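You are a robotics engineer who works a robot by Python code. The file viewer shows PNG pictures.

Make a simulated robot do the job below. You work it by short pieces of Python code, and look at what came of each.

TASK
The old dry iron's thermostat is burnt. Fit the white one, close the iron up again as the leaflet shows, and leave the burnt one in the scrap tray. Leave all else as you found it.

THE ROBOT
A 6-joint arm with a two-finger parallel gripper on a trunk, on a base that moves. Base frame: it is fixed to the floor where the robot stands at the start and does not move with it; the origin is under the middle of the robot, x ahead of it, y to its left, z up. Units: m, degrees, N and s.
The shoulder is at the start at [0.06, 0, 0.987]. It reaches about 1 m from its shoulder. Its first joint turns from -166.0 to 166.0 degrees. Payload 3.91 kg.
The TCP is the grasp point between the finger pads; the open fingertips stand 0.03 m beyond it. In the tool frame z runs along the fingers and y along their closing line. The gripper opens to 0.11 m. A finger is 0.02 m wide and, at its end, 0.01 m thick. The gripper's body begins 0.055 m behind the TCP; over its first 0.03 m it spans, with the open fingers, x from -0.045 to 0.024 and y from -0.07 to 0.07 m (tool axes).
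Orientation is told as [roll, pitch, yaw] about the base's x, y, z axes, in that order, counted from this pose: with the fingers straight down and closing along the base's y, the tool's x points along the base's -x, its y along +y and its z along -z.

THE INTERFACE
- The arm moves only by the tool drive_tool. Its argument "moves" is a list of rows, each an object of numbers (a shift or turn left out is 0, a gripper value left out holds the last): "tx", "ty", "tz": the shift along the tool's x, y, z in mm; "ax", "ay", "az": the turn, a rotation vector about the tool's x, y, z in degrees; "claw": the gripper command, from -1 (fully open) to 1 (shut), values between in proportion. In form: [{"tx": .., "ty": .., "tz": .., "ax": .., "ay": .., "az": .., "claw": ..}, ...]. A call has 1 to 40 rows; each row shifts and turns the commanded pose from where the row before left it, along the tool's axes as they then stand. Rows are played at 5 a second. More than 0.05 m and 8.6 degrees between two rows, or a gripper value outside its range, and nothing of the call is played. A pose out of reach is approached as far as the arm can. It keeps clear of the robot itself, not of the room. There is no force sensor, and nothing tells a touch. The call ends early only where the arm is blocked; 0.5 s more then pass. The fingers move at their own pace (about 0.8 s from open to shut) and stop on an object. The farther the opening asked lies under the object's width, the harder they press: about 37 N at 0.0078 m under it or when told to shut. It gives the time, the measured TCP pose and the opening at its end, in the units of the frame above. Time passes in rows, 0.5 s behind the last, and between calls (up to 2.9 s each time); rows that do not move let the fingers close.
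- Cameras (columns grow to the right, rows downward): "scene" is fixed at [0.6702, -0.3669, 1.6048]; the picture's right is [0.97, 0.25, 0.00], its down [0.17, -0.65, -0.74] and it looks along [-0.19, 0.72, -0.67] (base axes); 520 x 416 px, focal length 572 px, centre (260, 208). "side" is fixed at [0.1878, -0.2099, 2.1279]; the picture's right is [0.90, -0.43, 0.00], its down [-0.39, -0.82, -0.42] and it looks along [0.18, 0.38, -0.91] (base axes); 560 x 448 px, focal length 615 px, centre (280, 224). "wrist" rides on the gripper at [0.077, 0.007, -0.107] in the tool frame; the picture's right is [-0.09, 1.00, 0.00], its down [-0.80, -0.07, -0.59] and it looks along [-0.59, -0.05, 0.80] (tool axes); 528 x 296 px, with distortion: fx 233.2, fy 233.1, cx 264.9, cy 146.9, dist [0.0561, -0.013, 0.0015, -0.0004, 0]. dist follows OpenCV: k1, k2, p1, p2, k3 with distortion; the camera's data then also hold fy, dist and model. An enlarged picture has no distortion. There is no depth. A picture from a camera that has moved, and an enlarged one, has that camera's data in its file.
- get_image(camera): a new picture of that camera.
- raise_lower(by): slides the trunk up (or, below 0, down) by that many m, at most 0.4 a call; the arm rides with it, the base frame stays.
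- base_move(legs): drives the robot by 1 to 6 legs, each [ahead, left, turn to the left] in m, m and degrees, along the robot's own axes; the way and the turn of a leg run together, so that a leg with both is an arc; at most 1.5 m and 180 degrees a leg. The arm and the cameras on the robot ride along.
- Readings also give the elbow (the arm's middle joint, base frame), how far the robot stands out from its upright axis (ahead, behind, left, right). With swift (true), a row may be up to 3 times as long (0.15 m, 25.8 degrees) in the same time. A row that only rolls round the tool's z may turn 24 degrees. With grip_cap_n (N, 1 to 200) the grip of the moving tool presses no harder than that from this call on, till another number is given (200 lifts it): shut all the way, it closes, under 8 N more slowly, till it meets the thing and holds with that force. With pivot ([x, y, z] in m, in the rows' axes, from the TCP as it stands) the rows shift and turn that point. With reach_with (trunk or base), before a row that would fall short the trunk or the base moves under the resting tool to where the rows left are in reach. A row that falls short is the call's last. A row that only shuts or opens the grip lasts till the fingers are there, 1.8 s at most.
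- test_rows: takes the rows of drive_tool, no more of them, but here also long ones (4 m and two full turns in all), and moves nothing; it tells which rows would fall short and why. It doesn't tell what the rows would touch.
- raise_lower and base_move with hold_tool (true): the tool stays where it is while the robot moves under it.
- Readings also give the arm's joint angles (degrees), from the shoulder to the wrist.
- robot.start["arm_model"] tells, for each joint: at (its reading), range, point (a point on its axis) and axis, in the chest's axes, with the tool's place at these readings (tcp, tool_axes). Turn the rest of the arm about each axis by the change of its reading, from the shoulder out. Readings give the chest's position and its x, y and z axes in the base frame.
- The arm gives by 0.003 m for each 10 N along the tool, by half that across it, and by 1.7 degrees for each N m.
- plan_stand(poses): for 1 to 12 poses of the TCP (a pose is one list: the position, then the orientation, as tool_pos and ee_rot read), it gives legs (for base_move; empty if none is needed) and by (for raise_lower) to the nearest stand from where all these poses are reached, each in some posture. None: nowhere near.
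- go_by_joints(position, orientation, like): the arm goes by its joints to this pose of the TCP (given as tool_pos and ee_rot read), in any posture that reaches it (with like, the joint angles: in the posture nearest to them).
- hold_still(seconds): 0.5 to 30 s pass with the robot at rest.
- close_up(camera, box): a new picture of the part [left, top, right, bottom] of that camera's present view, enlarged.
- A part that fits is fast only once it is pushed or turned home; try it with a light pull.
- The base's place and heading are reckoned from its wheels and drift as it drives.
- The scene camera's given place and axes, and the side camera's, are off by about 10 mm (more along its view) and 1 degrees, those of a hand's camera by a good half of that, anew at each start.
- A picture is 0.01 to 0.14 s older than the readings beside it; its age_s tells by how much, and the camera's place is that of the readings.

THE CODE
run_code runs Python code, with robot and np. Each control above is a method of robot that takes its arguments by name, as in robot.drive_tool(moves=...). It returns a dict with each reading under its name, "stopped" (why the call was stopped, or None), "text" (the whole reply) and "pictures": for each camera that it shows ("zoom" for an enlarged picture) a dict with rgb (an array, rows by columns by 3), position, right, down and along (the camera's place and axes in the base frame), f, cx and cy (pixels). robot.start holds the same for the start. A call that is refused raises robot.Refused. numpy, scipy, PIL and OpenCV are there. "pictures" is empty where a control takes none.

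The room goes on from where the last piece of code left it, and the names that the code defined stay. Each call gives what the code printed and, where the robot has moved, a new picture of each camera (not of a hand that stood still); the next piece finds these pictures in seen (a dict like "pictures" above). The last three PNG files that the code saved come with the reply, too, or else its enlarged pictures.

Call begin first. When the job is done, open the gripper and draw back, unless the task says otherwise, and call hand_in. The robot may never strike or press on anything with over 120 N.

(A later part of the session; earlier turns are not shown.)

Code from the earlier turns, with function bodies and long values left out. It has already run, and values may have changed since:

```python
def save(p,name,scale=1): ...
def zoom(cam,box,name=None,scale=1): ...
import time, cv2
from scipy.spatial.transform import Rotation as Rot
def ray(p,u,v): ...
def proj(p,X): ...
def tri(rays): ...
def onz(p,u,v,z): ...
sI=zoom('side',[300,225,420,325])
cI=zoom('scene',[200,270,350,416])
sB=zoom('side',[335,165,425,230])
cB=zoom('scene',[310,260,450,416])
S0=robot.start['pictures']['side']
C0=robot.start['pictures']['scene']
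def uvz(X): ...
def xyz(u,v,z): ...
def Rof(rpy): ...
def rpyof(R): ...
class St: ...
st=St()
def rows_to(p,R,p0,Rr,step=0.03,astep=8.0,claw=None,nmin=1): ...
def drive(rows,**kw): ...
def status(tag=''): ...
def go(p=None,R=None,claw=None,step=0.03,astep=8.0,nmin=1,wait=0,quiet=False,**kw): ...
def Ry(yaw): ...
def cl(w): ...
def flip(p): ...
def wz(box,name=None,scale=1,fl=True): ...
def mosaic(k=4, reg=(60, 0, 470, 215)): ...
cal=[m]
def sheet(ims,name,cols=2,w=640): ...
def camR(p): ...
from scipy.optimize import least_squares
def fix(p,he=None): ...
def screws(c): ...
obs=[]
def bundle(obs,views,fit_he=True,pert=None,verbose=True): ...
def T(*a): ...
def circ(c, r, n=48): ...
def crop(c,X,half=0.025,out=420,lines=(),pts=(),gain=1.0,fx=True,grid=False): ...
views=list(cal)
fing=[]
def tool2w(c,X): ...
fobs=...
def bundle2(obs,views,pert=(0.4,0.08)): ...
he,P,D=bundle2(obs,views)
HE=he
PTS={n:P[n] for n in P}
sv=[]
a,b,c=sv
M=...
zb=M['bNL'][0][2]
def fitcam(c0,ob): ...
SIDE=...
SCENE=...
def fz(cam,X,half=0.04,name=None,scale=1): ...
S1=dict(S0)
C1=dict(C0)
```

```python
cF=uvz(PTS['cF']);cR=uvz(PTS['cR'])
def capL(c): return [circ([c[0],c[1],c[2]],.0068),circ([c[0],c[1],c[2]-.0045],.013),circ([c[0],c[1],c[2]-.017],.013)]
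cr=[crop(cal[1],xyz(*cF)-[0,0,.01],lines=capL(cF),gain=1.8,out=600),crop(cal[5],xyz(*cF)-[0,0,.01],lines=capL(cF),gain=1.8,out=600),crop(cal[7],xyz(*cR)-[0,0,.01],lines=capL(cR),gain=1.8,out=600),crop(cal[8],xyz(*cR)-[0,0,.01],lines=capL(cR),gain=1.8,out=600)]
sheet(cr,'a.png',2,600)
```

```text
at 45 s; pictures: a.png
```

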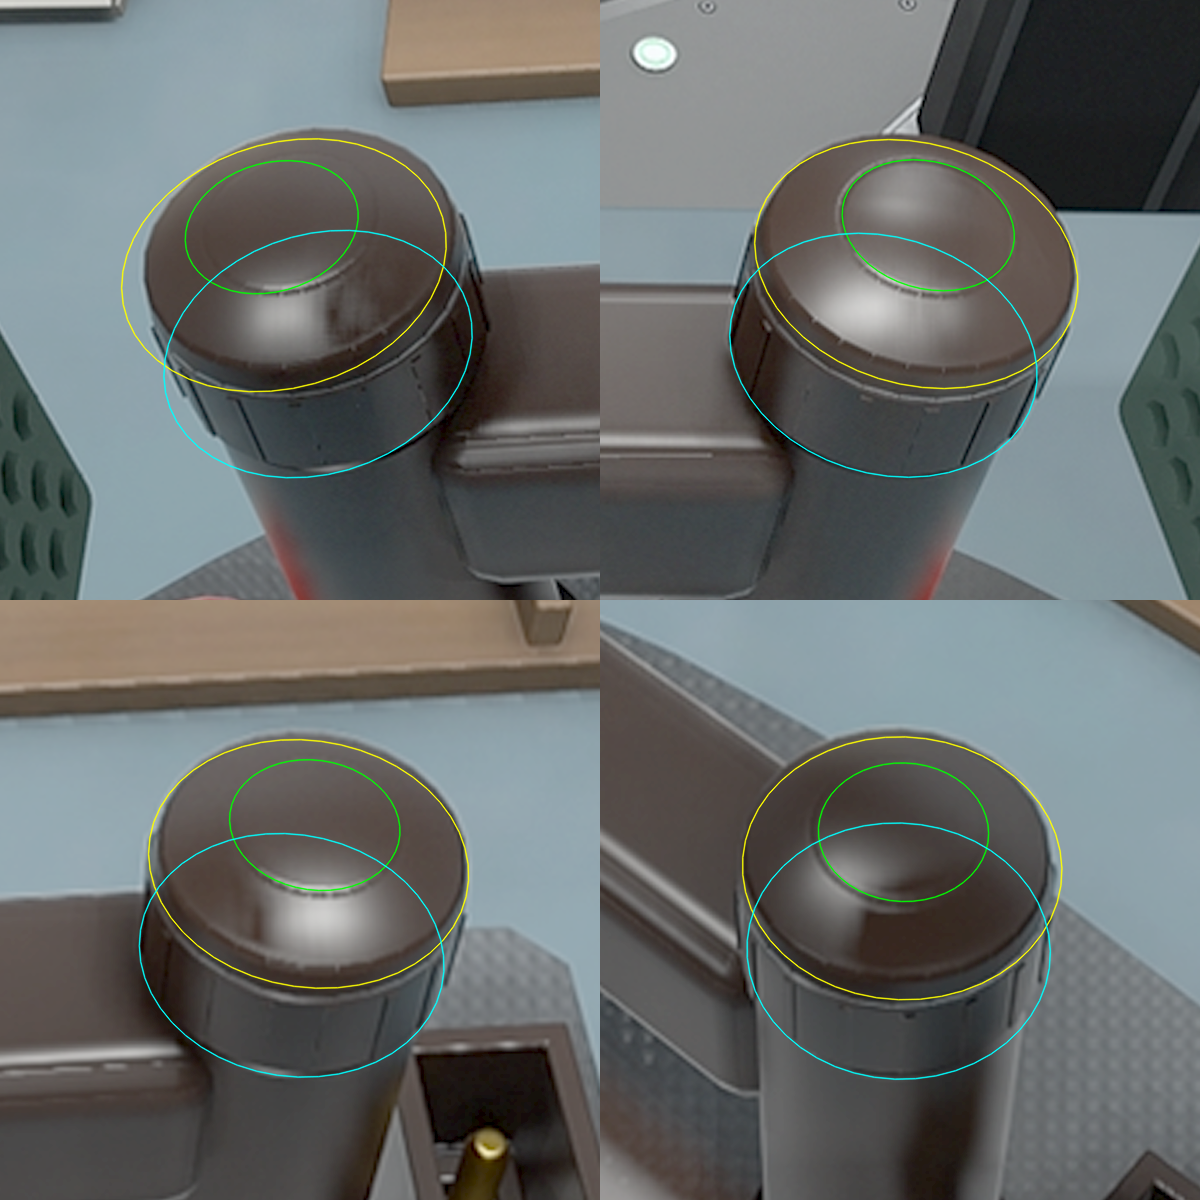

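```python
def yawof(R=None): 
    R=st.R if R is None else R; return rpyof(R)[2]
st.yaw=110.
def goy(u=None,v=None,z=None,yaw=None,claw=None,step=0.03,astep=8.0,wait=2,quiet=False,nmin=1,**kw):
    c=uvz(st.p);tgt=xyz(c[0] if u is None else u,c[1] if v is None else v,c[2] if z is None else z)
    y1=st.yaw if yaw is None else yaw
    n=max(1,int(np.ceil(abs(y1-st.yaw)/90)));rows=[];p0=st.p.copy();pc=st.p.copy();Rc=st.R.copy()
    for i in range(1,n+1):
        pn=p0+(tgt-p0)*i/n;Rn=Ry(st.yaw+(y1-st.yaw)*i/n);rows+=rows_to(pn,Rn,pc,Rc,step,astep,claw,nmin);pc,Rc=pn,Rn
    rows+=[{'tx':0.0}]*wait
    st.p,st.R,st.yaw=pc,Rc,y1
    if claw is not None: st.claw=claw
    o=drive(rows,**kw)
    if o['stopped']: st.yaw=y1+((o['ee_rot'][2]-y1+180)%360-180)
    if not quiet: status()
    return o
def wz_at(X,k=5):
    # zoom of the wrist camera round a world point
    c=dict(cmd_p=st.p,cmd_R=st.R);q=fix(c);d=np.asarray(X)-q['position'];z=d@q['along']
    x=-(d@q['right'])/z;y=-(d@q['down'])/z;r2=x*x+y*y;s=1+.0561*r2-.013*r2*r2
    u=264.9+233.2*x*s;v=146.9+233.1*y*s;bw,bh=528/k,296/k
    u=np.clip(u,bw/2,528-bw/2);v=np.clip(v,bh/2,296-bh/2)
    return wz([u-bw/2,v-bh/2,u+bw/2,v+bh/2])
def over(c,lines=(),pts=(),gain=1.5,scale=2,fx=True):
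    im=cv2.resize(c['rgb'],None,fx=scale,fy=scale,interpolation=cv2.INTER_CUBIC)
    im=np.ascontiguousarray((255*(im/255.)**(1/gain)).astype(np.uint8))
    r=dict(c);r.update(f=c['f']*scale,cx=(c['cx']+.5)*scale-.5,cy=(c['cy']+.5)*scale-.5,rgb=im);rq=fix(r) if fx else r
    cols=[(0,255,0),(255,255,0),(0,255,255),(255,0,255),(255,128,0)]
    for k,L in enumerate(lines):
        cv2.polylines(im,[np.round(proj(rq,L)*16).astype(np.int32)],False,cols[k%5],1,cv2.LINE_AA,4)
    for Pp in pts:
        a,b=proj(rq,Pp);cv2.drawMarker(im,(int(round(a)),int(round(b))),(255,0,0),cv2.MARKER_CROSS,9,1)
    return r
goy(z=1.05,quiet=True)
goy(cF[0],cF[1],1.04,45,claw=cl(.045),quiet=True)
goy(z=1.005,wait=3)
h1=wz_at(xyz(*cF)-[0,0,.008],4)
goy(yaw=-135,wait=3)
h2=wz_at(xyz(*cF)-[0,0,.008],4)
sheet([over(h1,capL(cF)),over(h2,capL(cF))],'a.png',1,1056)
```

```text
t 49.2 uvz [0.2353 0.49   1.0044] err mm [-0.4 -0.2 -0.6] rot [-0.1, 0.2, 45.0] open 0.0455 j [-29.5, 28.9, 0.0, 82.4, -0.2, 68.7, -15.4]
 t 54.7 uvz [0.2342 0.49   1.0056] err mm [-1.5 -0.1  0.6] rot [0.0, -0.2, -135.2] open 0.0455 j [-29.5, 28.9, 0.0, 82.2, -0.1, 69.0, 164.6]
at 55 s; pictures: scene, wrist, side, a.png
```

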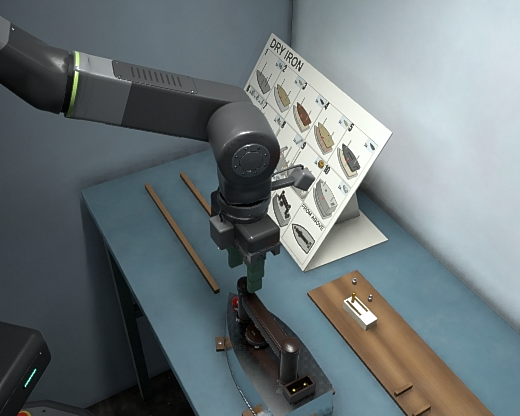

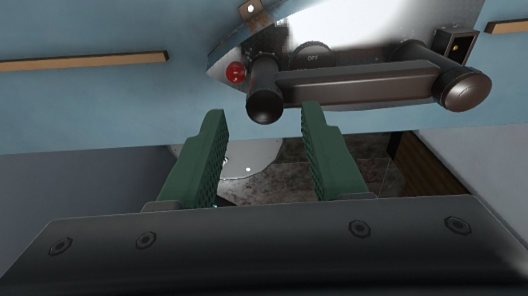

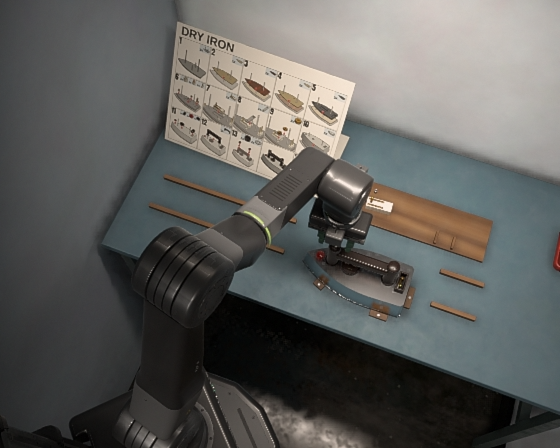

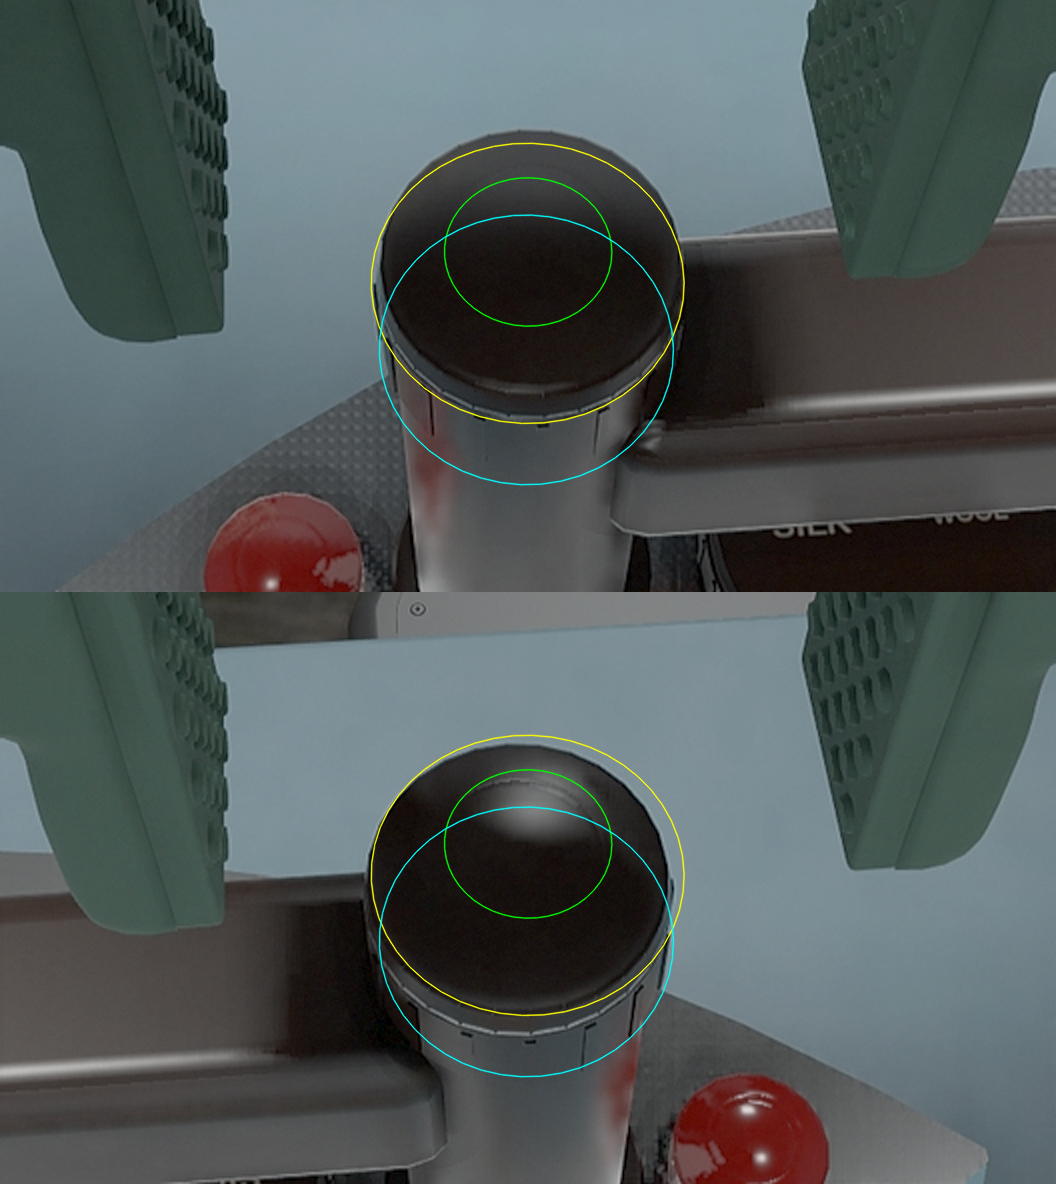

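```python
cF=np.array([.2361,.4911,.966])
goy(cF[0],cF[1],.982,step=.01,quiet=True)
goy(claw=1,wait=5)
goy(yaw=-45,astep=8,wait=2)
h1=wz_at(xyz(*cF)-[0,0,.008],4)
s=fz('scene',xyz(*cF),.04)
sheet([over(h1,gain=1.8),over(s,fx=False,gain=1.6)],'a.png',2,640)
```

```text
t 57.6 uvz [0.2343 0.4906 0.9833] err mm [-1.8 -0.5  1.3] rot [0.0, -0.1, -135.1] open 0.0249 j [-29.3, 30.5, 0.0, 83.9, 0.0, 65.7, 164.3]
 t 60.5 uvz [0.2341 0.4904 0.9834] err mm [-2.  -0.7  1.4] rot [-0.1, -0.2, -44.8] open 0.0249 j [-29.5, 30.4, 0.0, 84.1, -0.2, 65.4, 74.4]
at 61 s; pictures: scene, wrist, side, a.png
```

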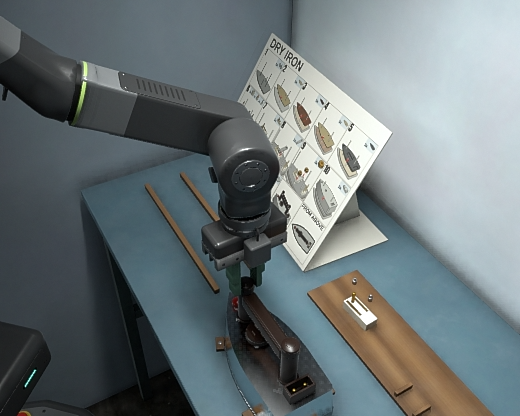

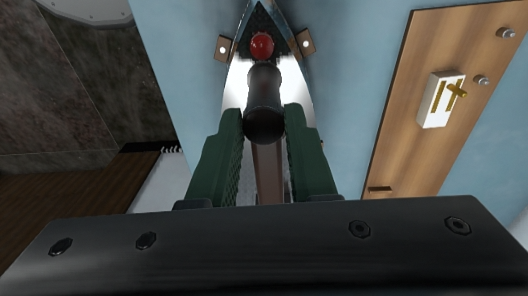

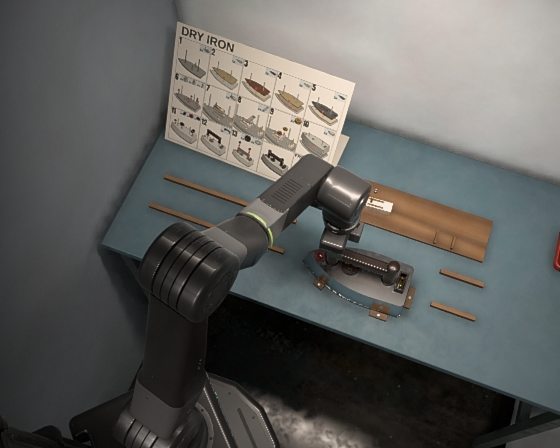

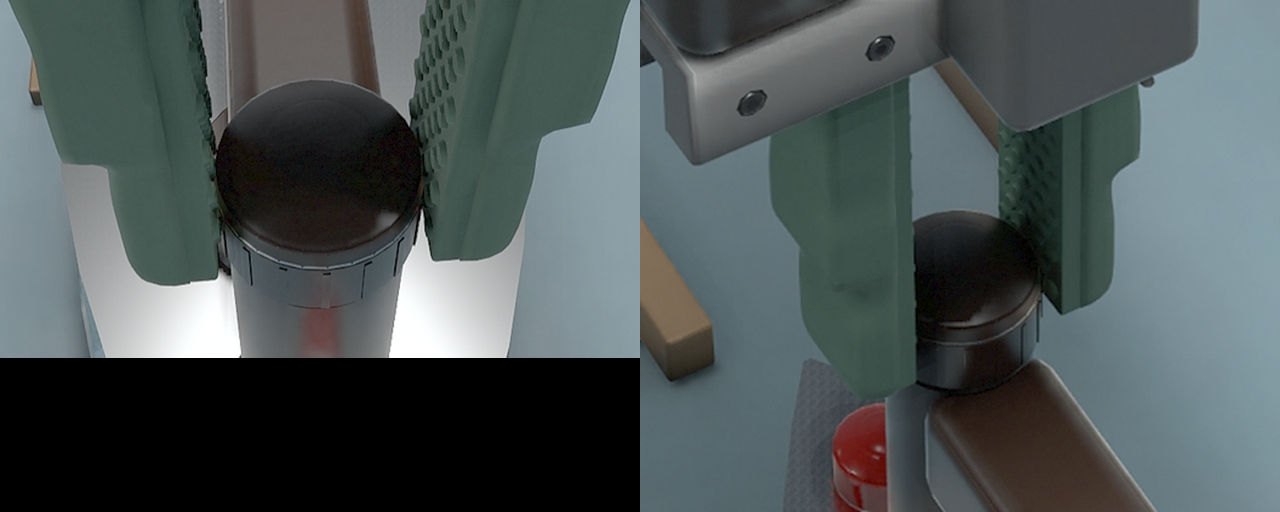

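```python
s0=fz('scene',xyz(*cF)-[0,0,.01],.028)
goy(yaw=45,z=.9823,astep=10,wait=1)
goy(yaw=135,z=.9826,astep=10,wait=2)
s1=fz('scene',xyz(*cF)-[0,0,.01],.028)
h1=wz_at(xyz(*cF)-[0,0,.008],5)
goy(yaw=185,z=.9828,astep=10,wait=2)
h2=wz_at(xyz(*cF)-[0,0,.008],5)
sheet([over(s0,fx=False,gain=1.8),over(s1,fx=False,gain=1.8),over(h1,gain=1.8),over(h2,gain=1.8)],'a.png',2,640)
```

```text
t 62.7 uvz [0.2343 0.4902 0.9837] err mm [-1.8 -0.9  1.4] rot [-0.1, 0.0, 45.0] open 0.0249 j [-29.4, 30.3, 0.0, 84.1, 0.1, 65.4, -15.7]
 t 64.9 uvz [0.2345 0.4904 0.9839] err mm [-1.6 -0.7  1.3] rot [0.0, -0.1, 135.2] open 0.0249 j [-29.2, 30.4, 0.0, 83.9, 0.2, 65.7, -106.0]
 t 66.4 uvz [0.2345 0.4906 0.984 ] err mm [-1.6 -0.5  1.2] rot [0.0, -0.1, -174.7] open 0.0249 j [-29.3, 30.5, 0.0, 83.8, 0.1, 65.8, -156.0]
at 66 s; pictures: scene, wrist, side, a.png
```

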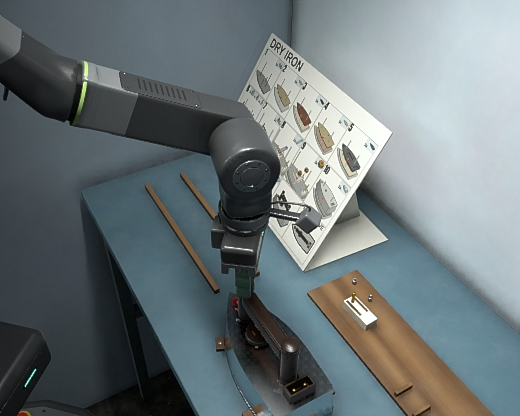

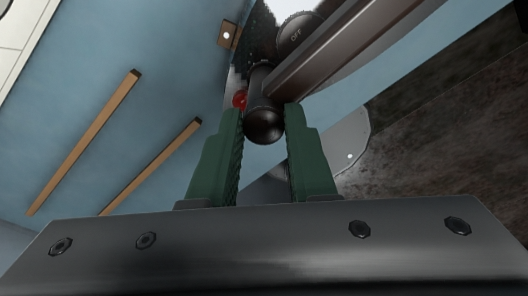

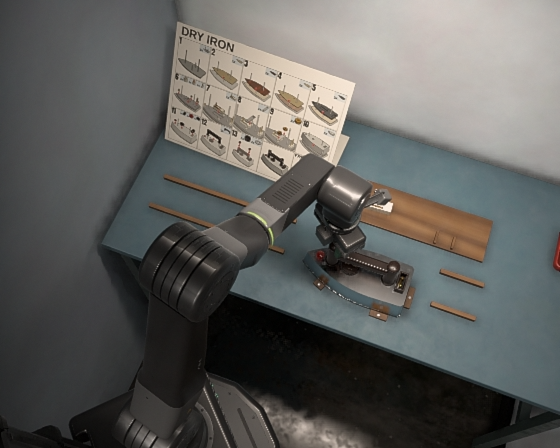

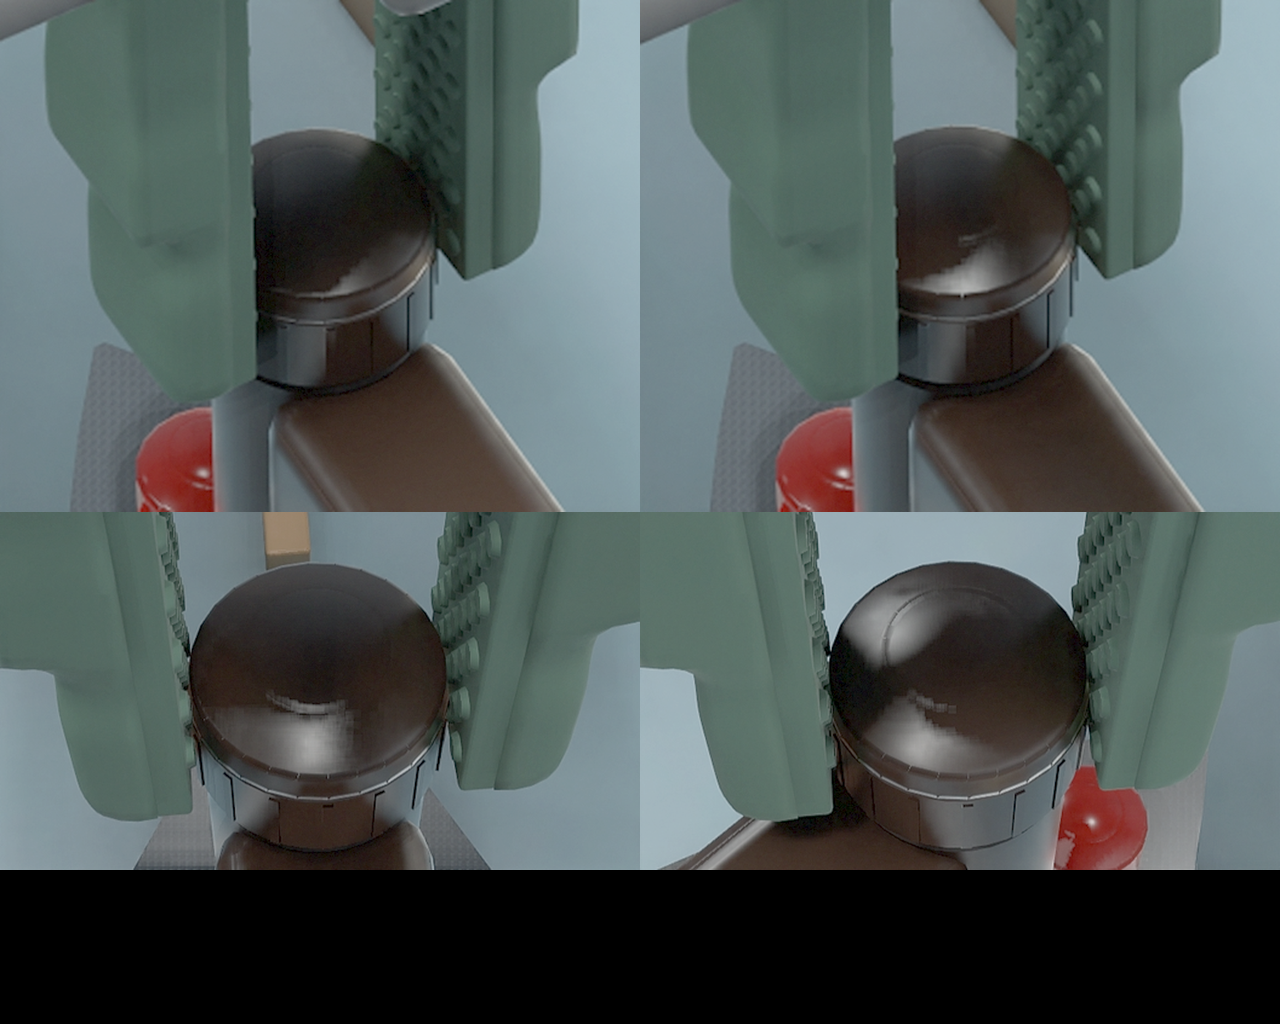

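```python
def flow(a,b,box=None):
    ga=cv2.cvtColor(a['rgb'],cv2.COLOR_RGB2GRAY).astype(np.float32);gb=cv2.cvtColor(b['rgb'],cv2.COLOR_RGB2GRAY).astype(np.float32)
    x0,y0,x1,y1=box;t=ga[y0:y1,x0:x1];r=cv2.matchTemplate(gb,t,cv2.TM_CCOEFF_NORMED);_,mx,_,(x,y)=cv2.minMaxLoc(r)
    def sub(a,b,c): return 0.5*(a-c)/(a-2*b+c) if (a-2*b+c)!=0 else 0
    dx=sub(r[y,x-1],r[y,x],r[y,x+1]) if 0<x<r.shape[1]-1 else 0;dy=sub(r[y-1,x],r[y,x],r[y+1,x]) if 0<y<r.shape[0]-1 else 0
    return round(float(x+dx-x0),2),round(float(y+dy-y0),2),round(mx,2)
def pull(d=.002):
    z0=st.last['tool_pos'][2];zc=st.p[2]
    goy(z=zc+d,step=.001,wait=2,quiet=True);z1=st.last['tool_pos'][2]
    goy(z=zc,step=.001,wait=1,quiet=True);z2=st.last['tool_pos'][2]
    print('pull: rose',round((z1-z0)*1000,1),'back',round((z2-z0)*1000,1),'of',d*1000);return z1-(z0+z2)/2
pull(.0025)
```

```text
pull: rose 0.0 back 0.0 of 2.5
at 68 s; pictures: scene, wrist, side
```

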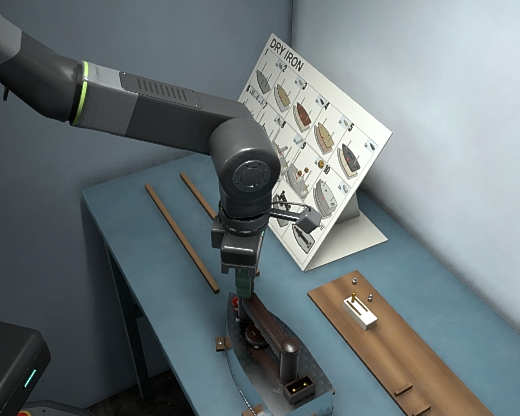

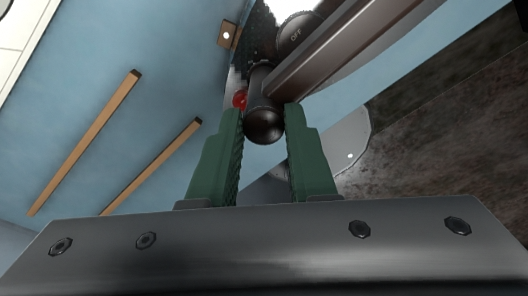

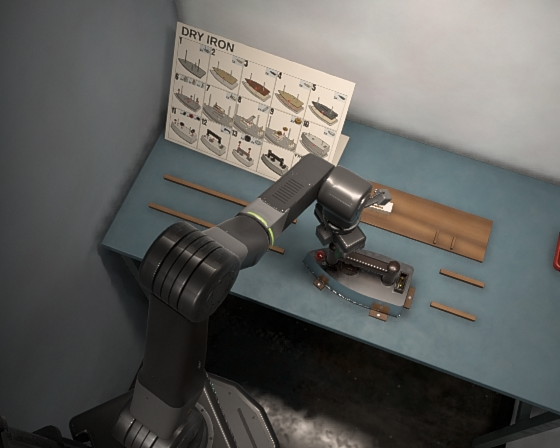

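```python
turned={'cF':320}
def stroke(name,y0=-135,y1=185,w=.04,seg=80,pitch=.001,test=True):
    goy(claw=cl(w),wait=3,quiet=True)
    goy(yaw=y0,astep=20,wait=2,quiet=True)
    goy(claw=1,wait=5,quiet=True)
    y=y0
    while y<y1-1:
        d=min(seg,y1-y);y+=d
        goy(yaw=y,z=st.p[2]+pitch*d/360,astep=10,wait=1,quiet=True);turned[name]=turned.get(name,0)+d
        print(name,turned[name],'open',st.last['opening'],end=' ')
        if test and pull(.0025)>.0013: return True
    return False
free=stroke('cF');status()
s1=fz('scene',xyz(*cF)-[0,0,.01],.028);h1=wz_at(xyz(*cF)-[0,0,.008],5)
sheet([over(s1,fx=False,gain=1.8),over(h1,gain=1.8)],'a.png',2,560)
```

```text
cF 400 open 0.0246 pull: rose 0.0 back 0.0 of 2.5
cF 480 open 0.0246 pull: rose 0.0 back 0.0 of 2.5
cF 560 open 0.0246 pull: rose 0.1 back 0.1 of 2.5
cF 640 open 0.0246 pull: rose 0.0 back 0.5 of 2.5
 t 91.0 uvz [0.2353 0.4909 0.9854] err mm [-0.8 -0.2  1.7] rot [0.1, 0.0, -175.2] open 0.0246 j [-29.4, 30.4, 0.0, 83.8, -0.1, 65.8, -155.3]
at 91 s; pictures: scene, wrist, side, a.png
```

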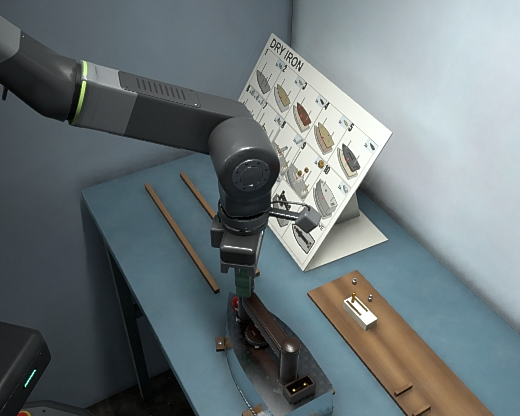

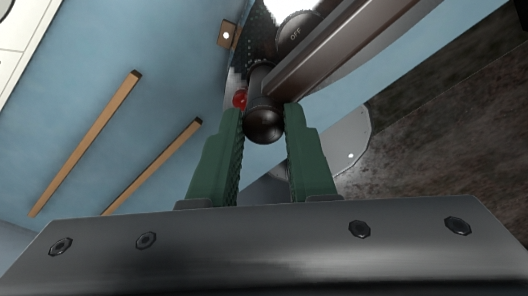

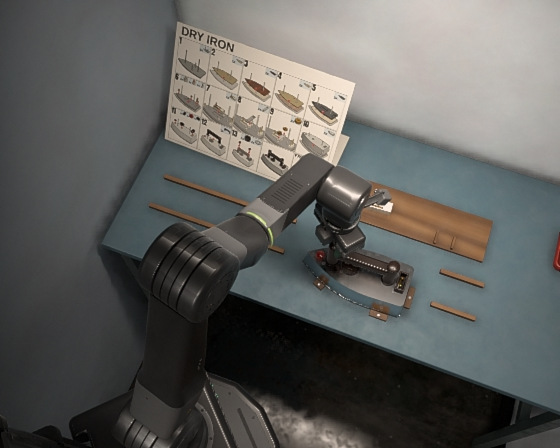

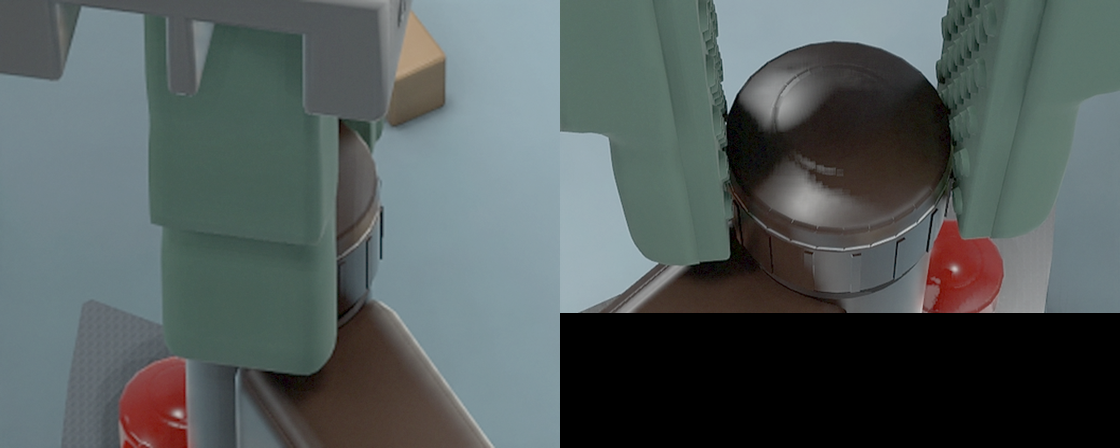

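```python
X=xyz(*cF)-[0,0,.01]
s0=fz('scene',X,.028);zc=st.p[2]
goy(z=zc+.003,step=.001,wait=3)
s1=fz('scene',X,.028)
goy(z=zc,step=.001,wait=2)
print(flow(s0,s1,(130,180,330,330)),flow(s0,s1,(330,330,480,410)))
sheet([over(s0,fx=False,gain=1.8),over(s1,fx=False,gain=1.8)],'a.png',2,520)
```

```text
t 92.3 uvz [0.2354 0.4908 0.9854] err mm [-0.7 -0.3 -1.3] rot [-0.1, 0.0, -175.1] open 0.0246 j [-29.4, 30.3, 0.0, 83.9, 0.1, 65.7, -155.5]
 t 93.4 uvz [0.2354 0.4908 0.9854] err mm [-0.7 -0.3  1.7] rot [-0.1, 0.0, -175.1] open 0.0246 j [-29.4, 30.3, 0.0, 83.9, 0.1, 65.7, -155.5]
(-0.07, 0.16, 0.99) (0.08, -0.12, 1.0)
at 93 s; pictures: scene, wrist, side, a.png
```

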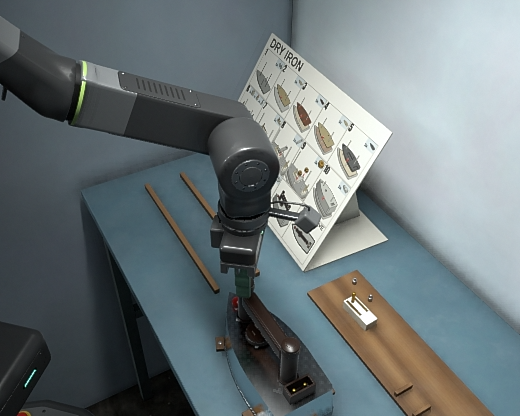

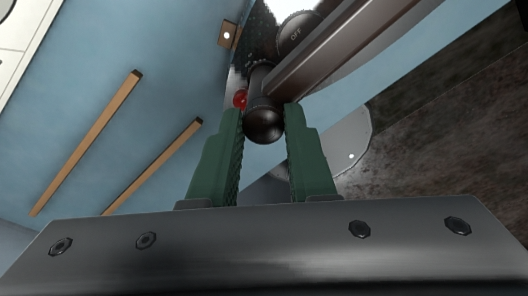

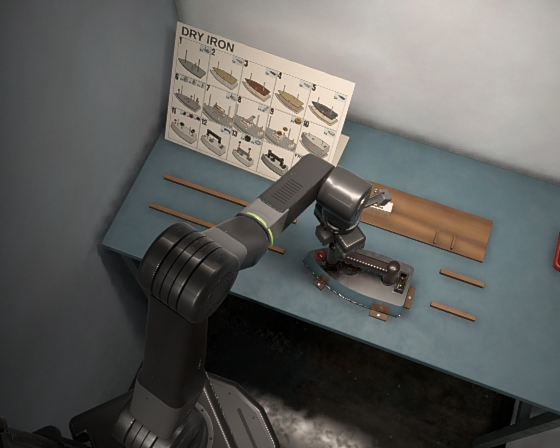

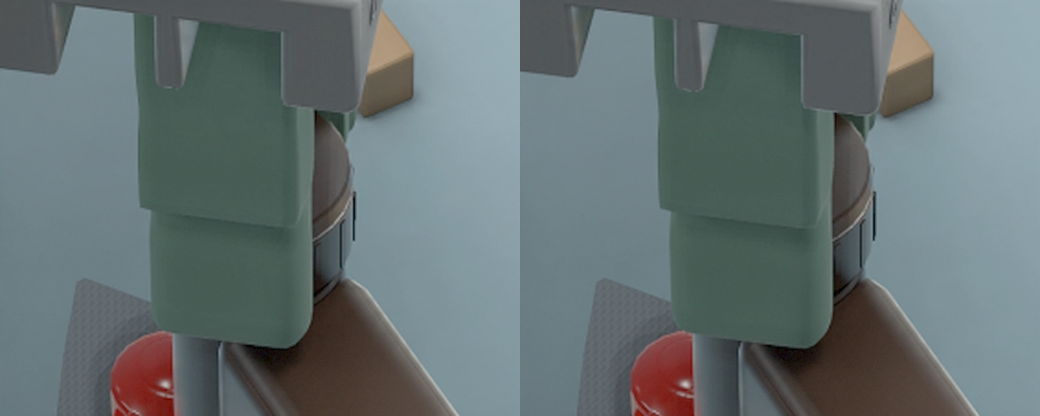

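```python
free=stroke('cF')
if not free: free=stroke('cF')
status()
s1=fz('scene',xyz(*cF)-[0,0,.01],.028);h1=wz_at(xyz(*cF)-[0,0,.008],5)
sheet([over(s1,fx=False,gain=1.8),over(h1,gain=1.8)],'a.png',2,560)
```

```text
cF 720 open 0.0247 pull: rose 0.0 back 0.0 of 2.5
cF 800 open 0.0247 pull: rose 0.0 back 0.0 of 2.5
cF 880 open 0.0247 pull: rose 0.1 back 0.0 of 2.5
cF 960 open 0.0247 pull: rose 0.0 back 0.0 of 2.5
cF 1040 open 0.0252 pull: rose 0.0 back 0.0 of 2.5
cF 1120 open 0.0252 pull: rose 0.0 back 0.0 of 2.5
cF 1200 open 0.0252 pull: rose 0.0 back 0.0 of 2.5
cF 1280 open 0.0251 pull: rose 0.0 back 0.0 of 2.5
 t 139.0 uvz [0.2348 0.49   0.9831] err mm [-1.3 -1.1 -2.4] rot [-0.1, 0.1, -175.0] open 0.0251 j [-29.4, 30.4, 0.0, 83.9, 0.0, 65.6, -155.6]
at 139 s; pictures: scene, wrist, side, a.png
```

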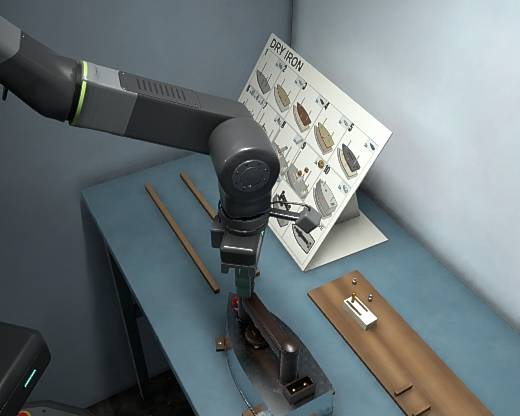

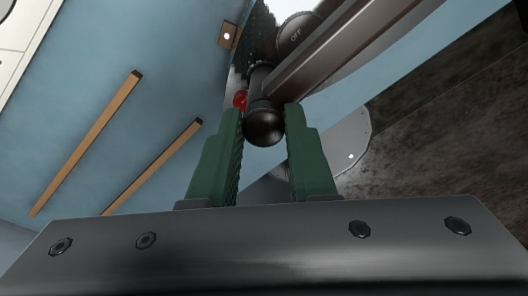

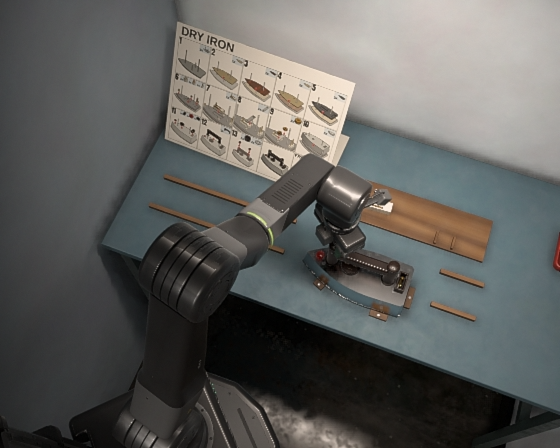

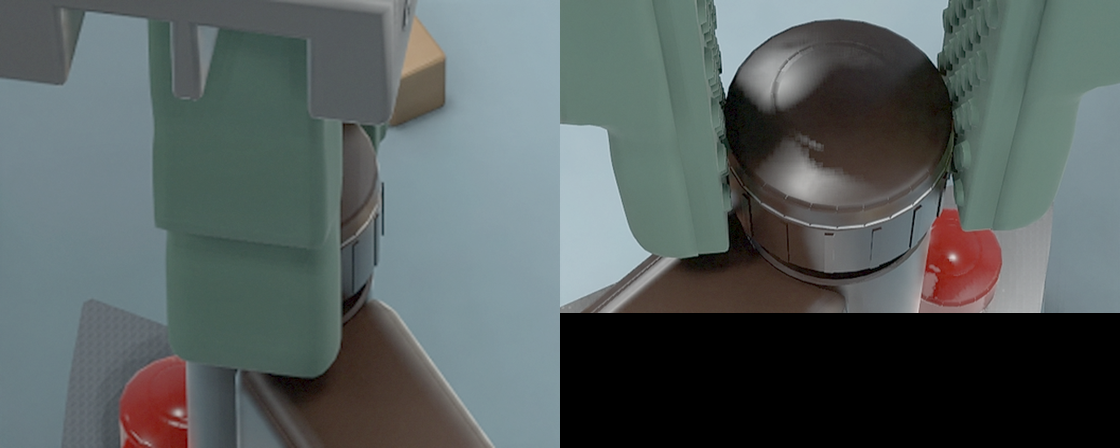

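```python
X=xyz(*cF)+[0,0,.005]
sA=fz('scene',X,.04)
goy(claw=cl(.04),wait=4)
s0=fz('scene',X,.04)
k=s0['f']/((X-s0['position'])@s0['along'])/1000*abs(s0['down'][2]);print('px/mm z',k)
box=(150,30,330,130)
print('on opening',flow(sA,s0,box))
for i in range(4):
    goy(z=st.p[2]+.0003,wait=2,quiet=True);s=fz('scene',X,.04);print('0.3 step',flow(s0,s,box),st.last['tool_pos'])
goy(z=st.p[2]+.003,step=.001,wait=2,quiet=True);s=fz('scene',X,.04);print('3 step',flow(s0,s,box),st.last['tool_pos'])
goy(z=st.p[2]-.003,step=.001,wait=2,quiet=True);s=fz('scene',X,.04);print('-3 step',flow(s0,s,box),st.last['tool_pos'])
sheet([s0,s],'a.png',2,520)
```

```text
t 140.8 uvz [0.2348 0.4907 0.9828] err mm [-1.3 -0.4 -2.7] rot [0.0, 0.0, -175.0] open 0.04 j [-29.4, 30.4, 0.0, 83.9, 0.0, 65.6, -155.5]
px/mm z 3.9289580797154615
on opening (1.03, 0.73, 0.94)
0.3 step (-0.05, 0.01, 1.0) [0.513, 0.1809, 0.9828]
0.3 step (-5.6, -3.36, 0.98) [0.5119, 0.1821, 0.9837]
0.3 step (-6.51, -1.85, 0.99) [0.5107, 0.1783, 0.985]
0.3 step (-6.25, -1.89, 0.99) [0.5107, 0.1784, 0.985]
3 step (-6.24, -15.63, 0.98) [0.5125, 0.1809, 0.9889]
-3 step (2.43, 0.86, 0.99) [0.5131, 0.1812, 0.9839]
at 146 s; pictures: scene, wrist, side, a.png
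```

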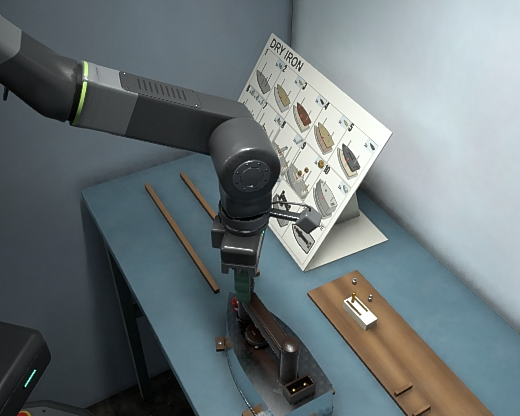

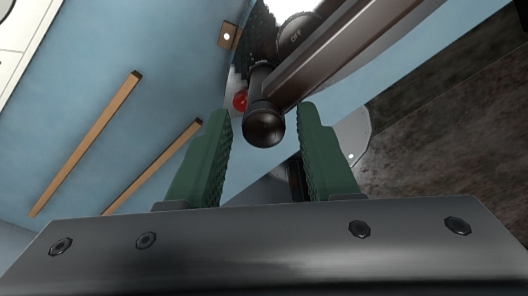

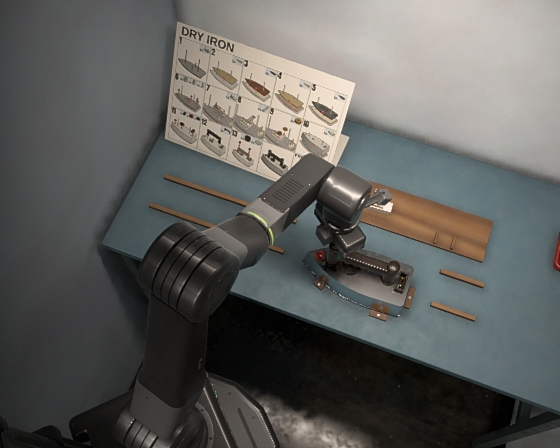

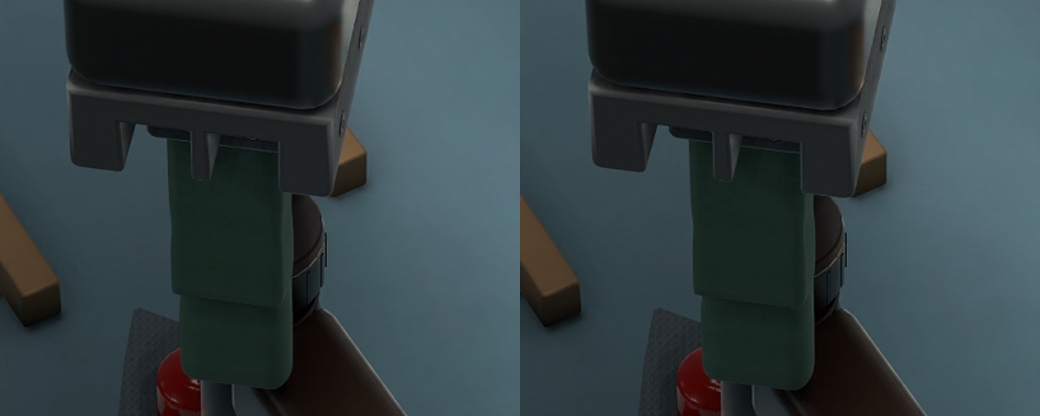

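```python
goy(z=1.012,step=.01,wait=2)
X=xyz(cF[0],cF[1],1.0);s0=fz('scene',X,.04);box=(150,30,330,200);E=[]
def probe(tag):
    s=fz('scene',X,.04);e=uvz(np.array(st.last['tool_pos'])-st.p)*1000;E.append(e);print(tag,flow(s0,s,box),np.round(e,1))
for tag,d in [('from above',(0,0,.01)),('from below',(0,0,-.005)),('from above',(0,0,.003)),('from +u',(.008,0,0)),('from -u',(-.008,0,0)),('from +v',(0,.008,0)),('from -v',(0,-.008,0)),('from above',(0,0,.01))]:
    c=uvz(st.p);goy(*(c+d),step=.005,wait=1,quiet=True);goy(*c,step=.005,wait=2,quiet=True);probe(tag)
robot.hold_still(seconds=3);probe('hold')
print(np.mean(E,0))
```

```text
t 147.0 uvz [0.235  0.4908 1.01  ] err mm [-1.1 -0.3 -2. ] rot [0.0, 0.0, -175.0] open 0.04 j [-29.4, 28.7, 0.0, 81.7, 0.0, 69.4, -155.5]
from above (-1.94, 3.03, 0.99) [ 0.   1.3 -3.4]
from below (-2.73, 3.3, 0.99) [-1.8 -0.5 -2.6]
from above (-1.68, -0.36, 0.99) [ 0.4  0.3 -2.5]
from +u (-4.73, 4.2, 0.99) [-2.2 -1.8 -2.8]
from -u (-6.27, 2.68, 0.99) [-1.3 -2.1 -2.7]
from +v (-4.25, 6.96, 0.99) [-0.4  0.3 -2.4]
from -v (-2.94, 6.27, 0.99) [-0.7 -1.  -1.9]
from above (-1.02, 4.73, 0.99) [ 0.1 -0.2 -2. ]
hold (-1.29, 3.31, 0.99) [ 0.1 -0.2 -2. ]
[-0.6334 -0.415  -2.4778]
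at 163 s; pictures: scene, wrist, side, 361_zoom.png, 364_zoom.png, 366_zoom.png
```

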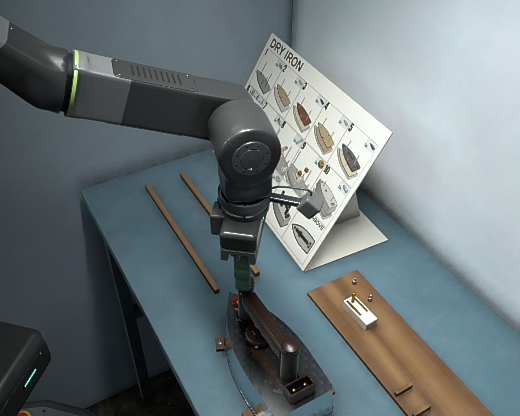

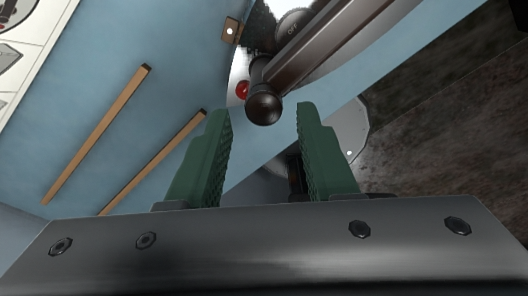

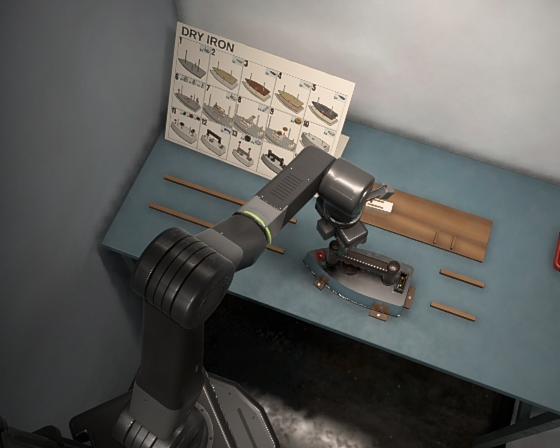

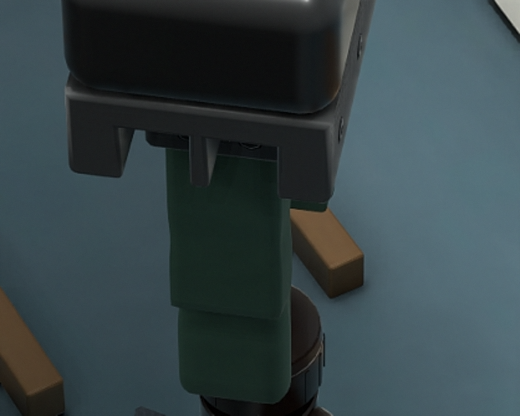

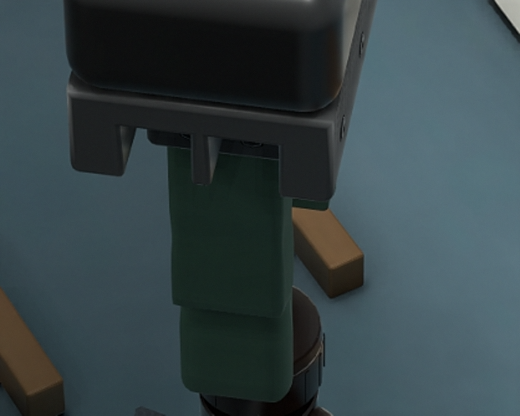

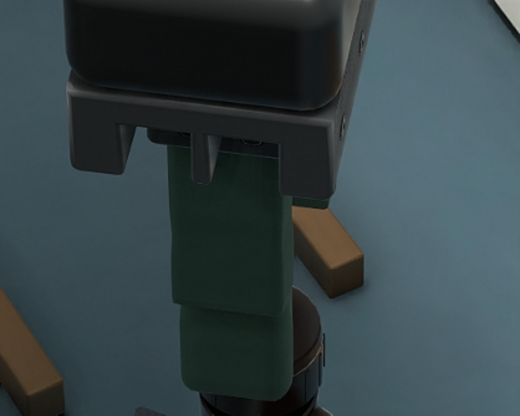

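```python
st.p=st.p+[0,0,-.0032]
def err(): return np.round(uvz(np.array(st.last['tool_pos'])-st.p)*1000,1)
goy(yaw=135,wait=2)
h0=wz_at(xyz(*cF)-[0,0,.005],5);s0=fz('scene',xyz(*cF)-[0,0,.01],.022)
goy(z=.9855,step=.01)
def stroke(name,y0=-135,y1=185,w=.04,seg=80,pitch=.001,test=True):
    goy(claw=cl(w),wait=3,quiet=True)
    goy(yaw=y0,astep=20,wait=2,quiet=True);print('free err',err())
    goy(claw=1,wait=5,quiet=True)
    y=y0
    while y<y1-1:
        d=min(seg,y1-y);y+=d
        goy(yaw=y,z=st.p[2]+pitch*d/360,astep=10,wait=1,quiet=True);turned[name]=turned.get(name,0)+d
        print(name,turned[name],'open',st.last['opening'],err(),end=' ')
        if test and pull(.002)>.001: return True
    return False
free=stroke('cF');status()
sheet([over(h0,capL(cF+[0,0,.0035]),gain=1.8),over(s0,fx=False,gain=1.8)],'a.png',2,640)
```

```text
t 164.6 uvz [0.2364 0.4905 1.0103] err mm [ 0.3 -0.6  1.5] rot [0.1, -0.2, 135.0] open 0.04 j [-29.4, 28.8, 0.0, 81.6, 0.1, 69.7, -105.7]
 t 165.7 uvz [0.2366 0.4902 0.9864] err mm [ 0.5 -0.9  0.9] rot [0.2, -0.2, 135.2] open 0.04 j [-29.3, 30.4, 0.0, 83.5, 0.1, 66.3, -105.9]
free err [-1.3 -0.5  1.1]
cF 1360 open 0.0246 [-0.4 -1.2  0.9] pull: rose 0.0 back 0.0 of 2.0
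cF 1440 open 0.0246 [-0.1 -1.4  1. ] pull: rose 0.0 back 0.0 of 2.0
cF 1520 open 0.0246 [-0.1 -0.6 -0.3] pull: rose 1.2 back 0.4 of 2.0
 t 183.3 uvz [0.2345 0.4894 0.9863] err mm [-1.6 -1.7  0.1] rot [0.3, 0.0, 104.7] open 0.0246 j [-29.2, 30.3, 0.0, 83.6, 0.1, 66.2, -75.6]
at 183 s; pictures: scene, wrist, side, a.png
```

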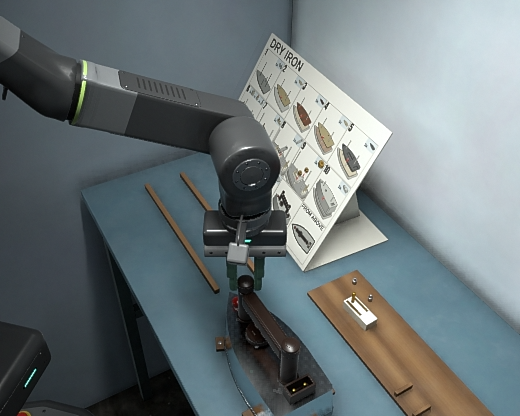

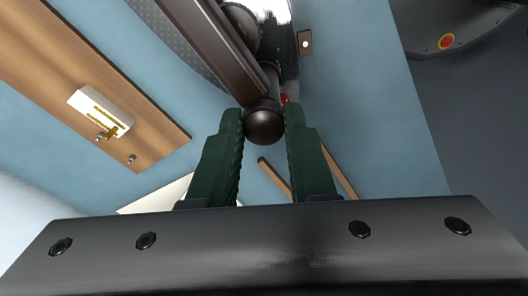

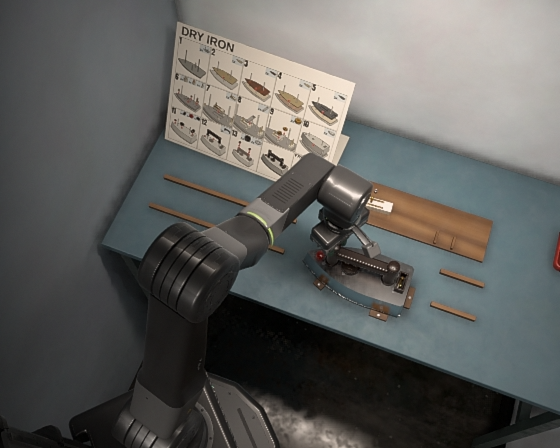

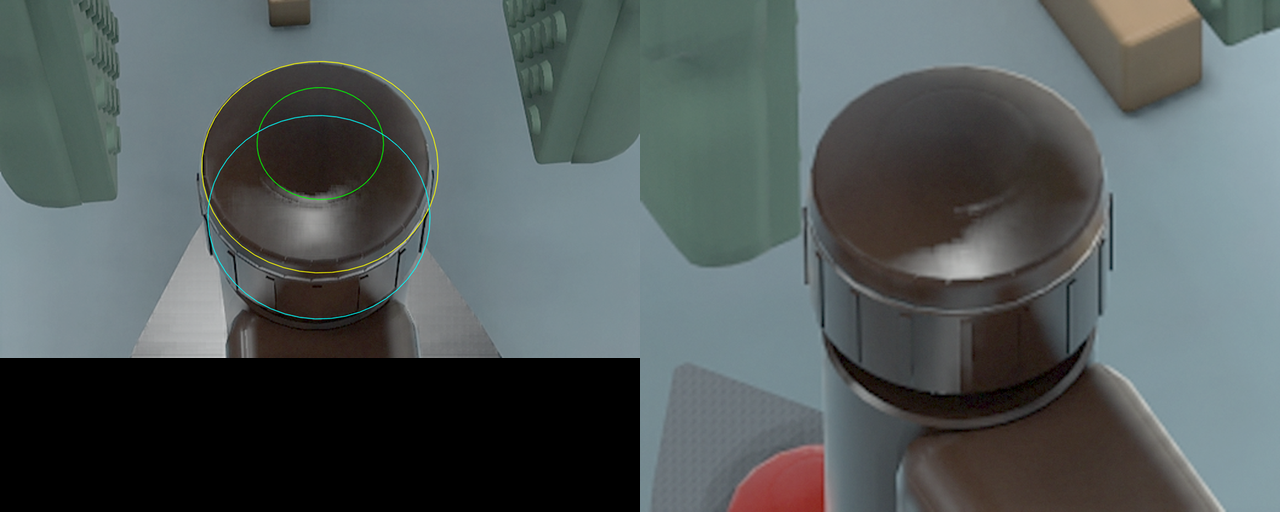

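```python
zc=st.p[2];print('grip z',zc)
goy(z=zc+.004,step=.001,wait=2)
if err()[2]>-1.8:
    goy(z=zc+.02,step=.003,wait=2)
    s0=fz('scene',xyz(*cF)-[0,0,.003],.028);h0=wz_at(xyz(*cF)-[0,0,.003],4)
    sheet([over(h0,gain=1.8),over(s0,fx=False,gain=1.8)],'a.png',2,640)
```

```text
grip z 0.9861666666666667
 t 184.6 uvz [0.236  0.4888 0.9899] err mm [-0.1 -2.3 -0.3] rot [0.2, 0.1, 104.7] open 0.0246 j [-29.2, 30.0, 0.0, 83.4, 0.1, 66.7, -75.6]
 t 186.5 uvz [0.235  0.4891 1.0061] err mm [-1.1 -2.  -0.1] rot [0.2, 0.1, 104.7] open 0.0246 j [-29.2, 28.9, 0.0, 82.1, 0.0, 69.1, -75.6]
at 187 s; pictures: scene, wrist, side, a.png
```

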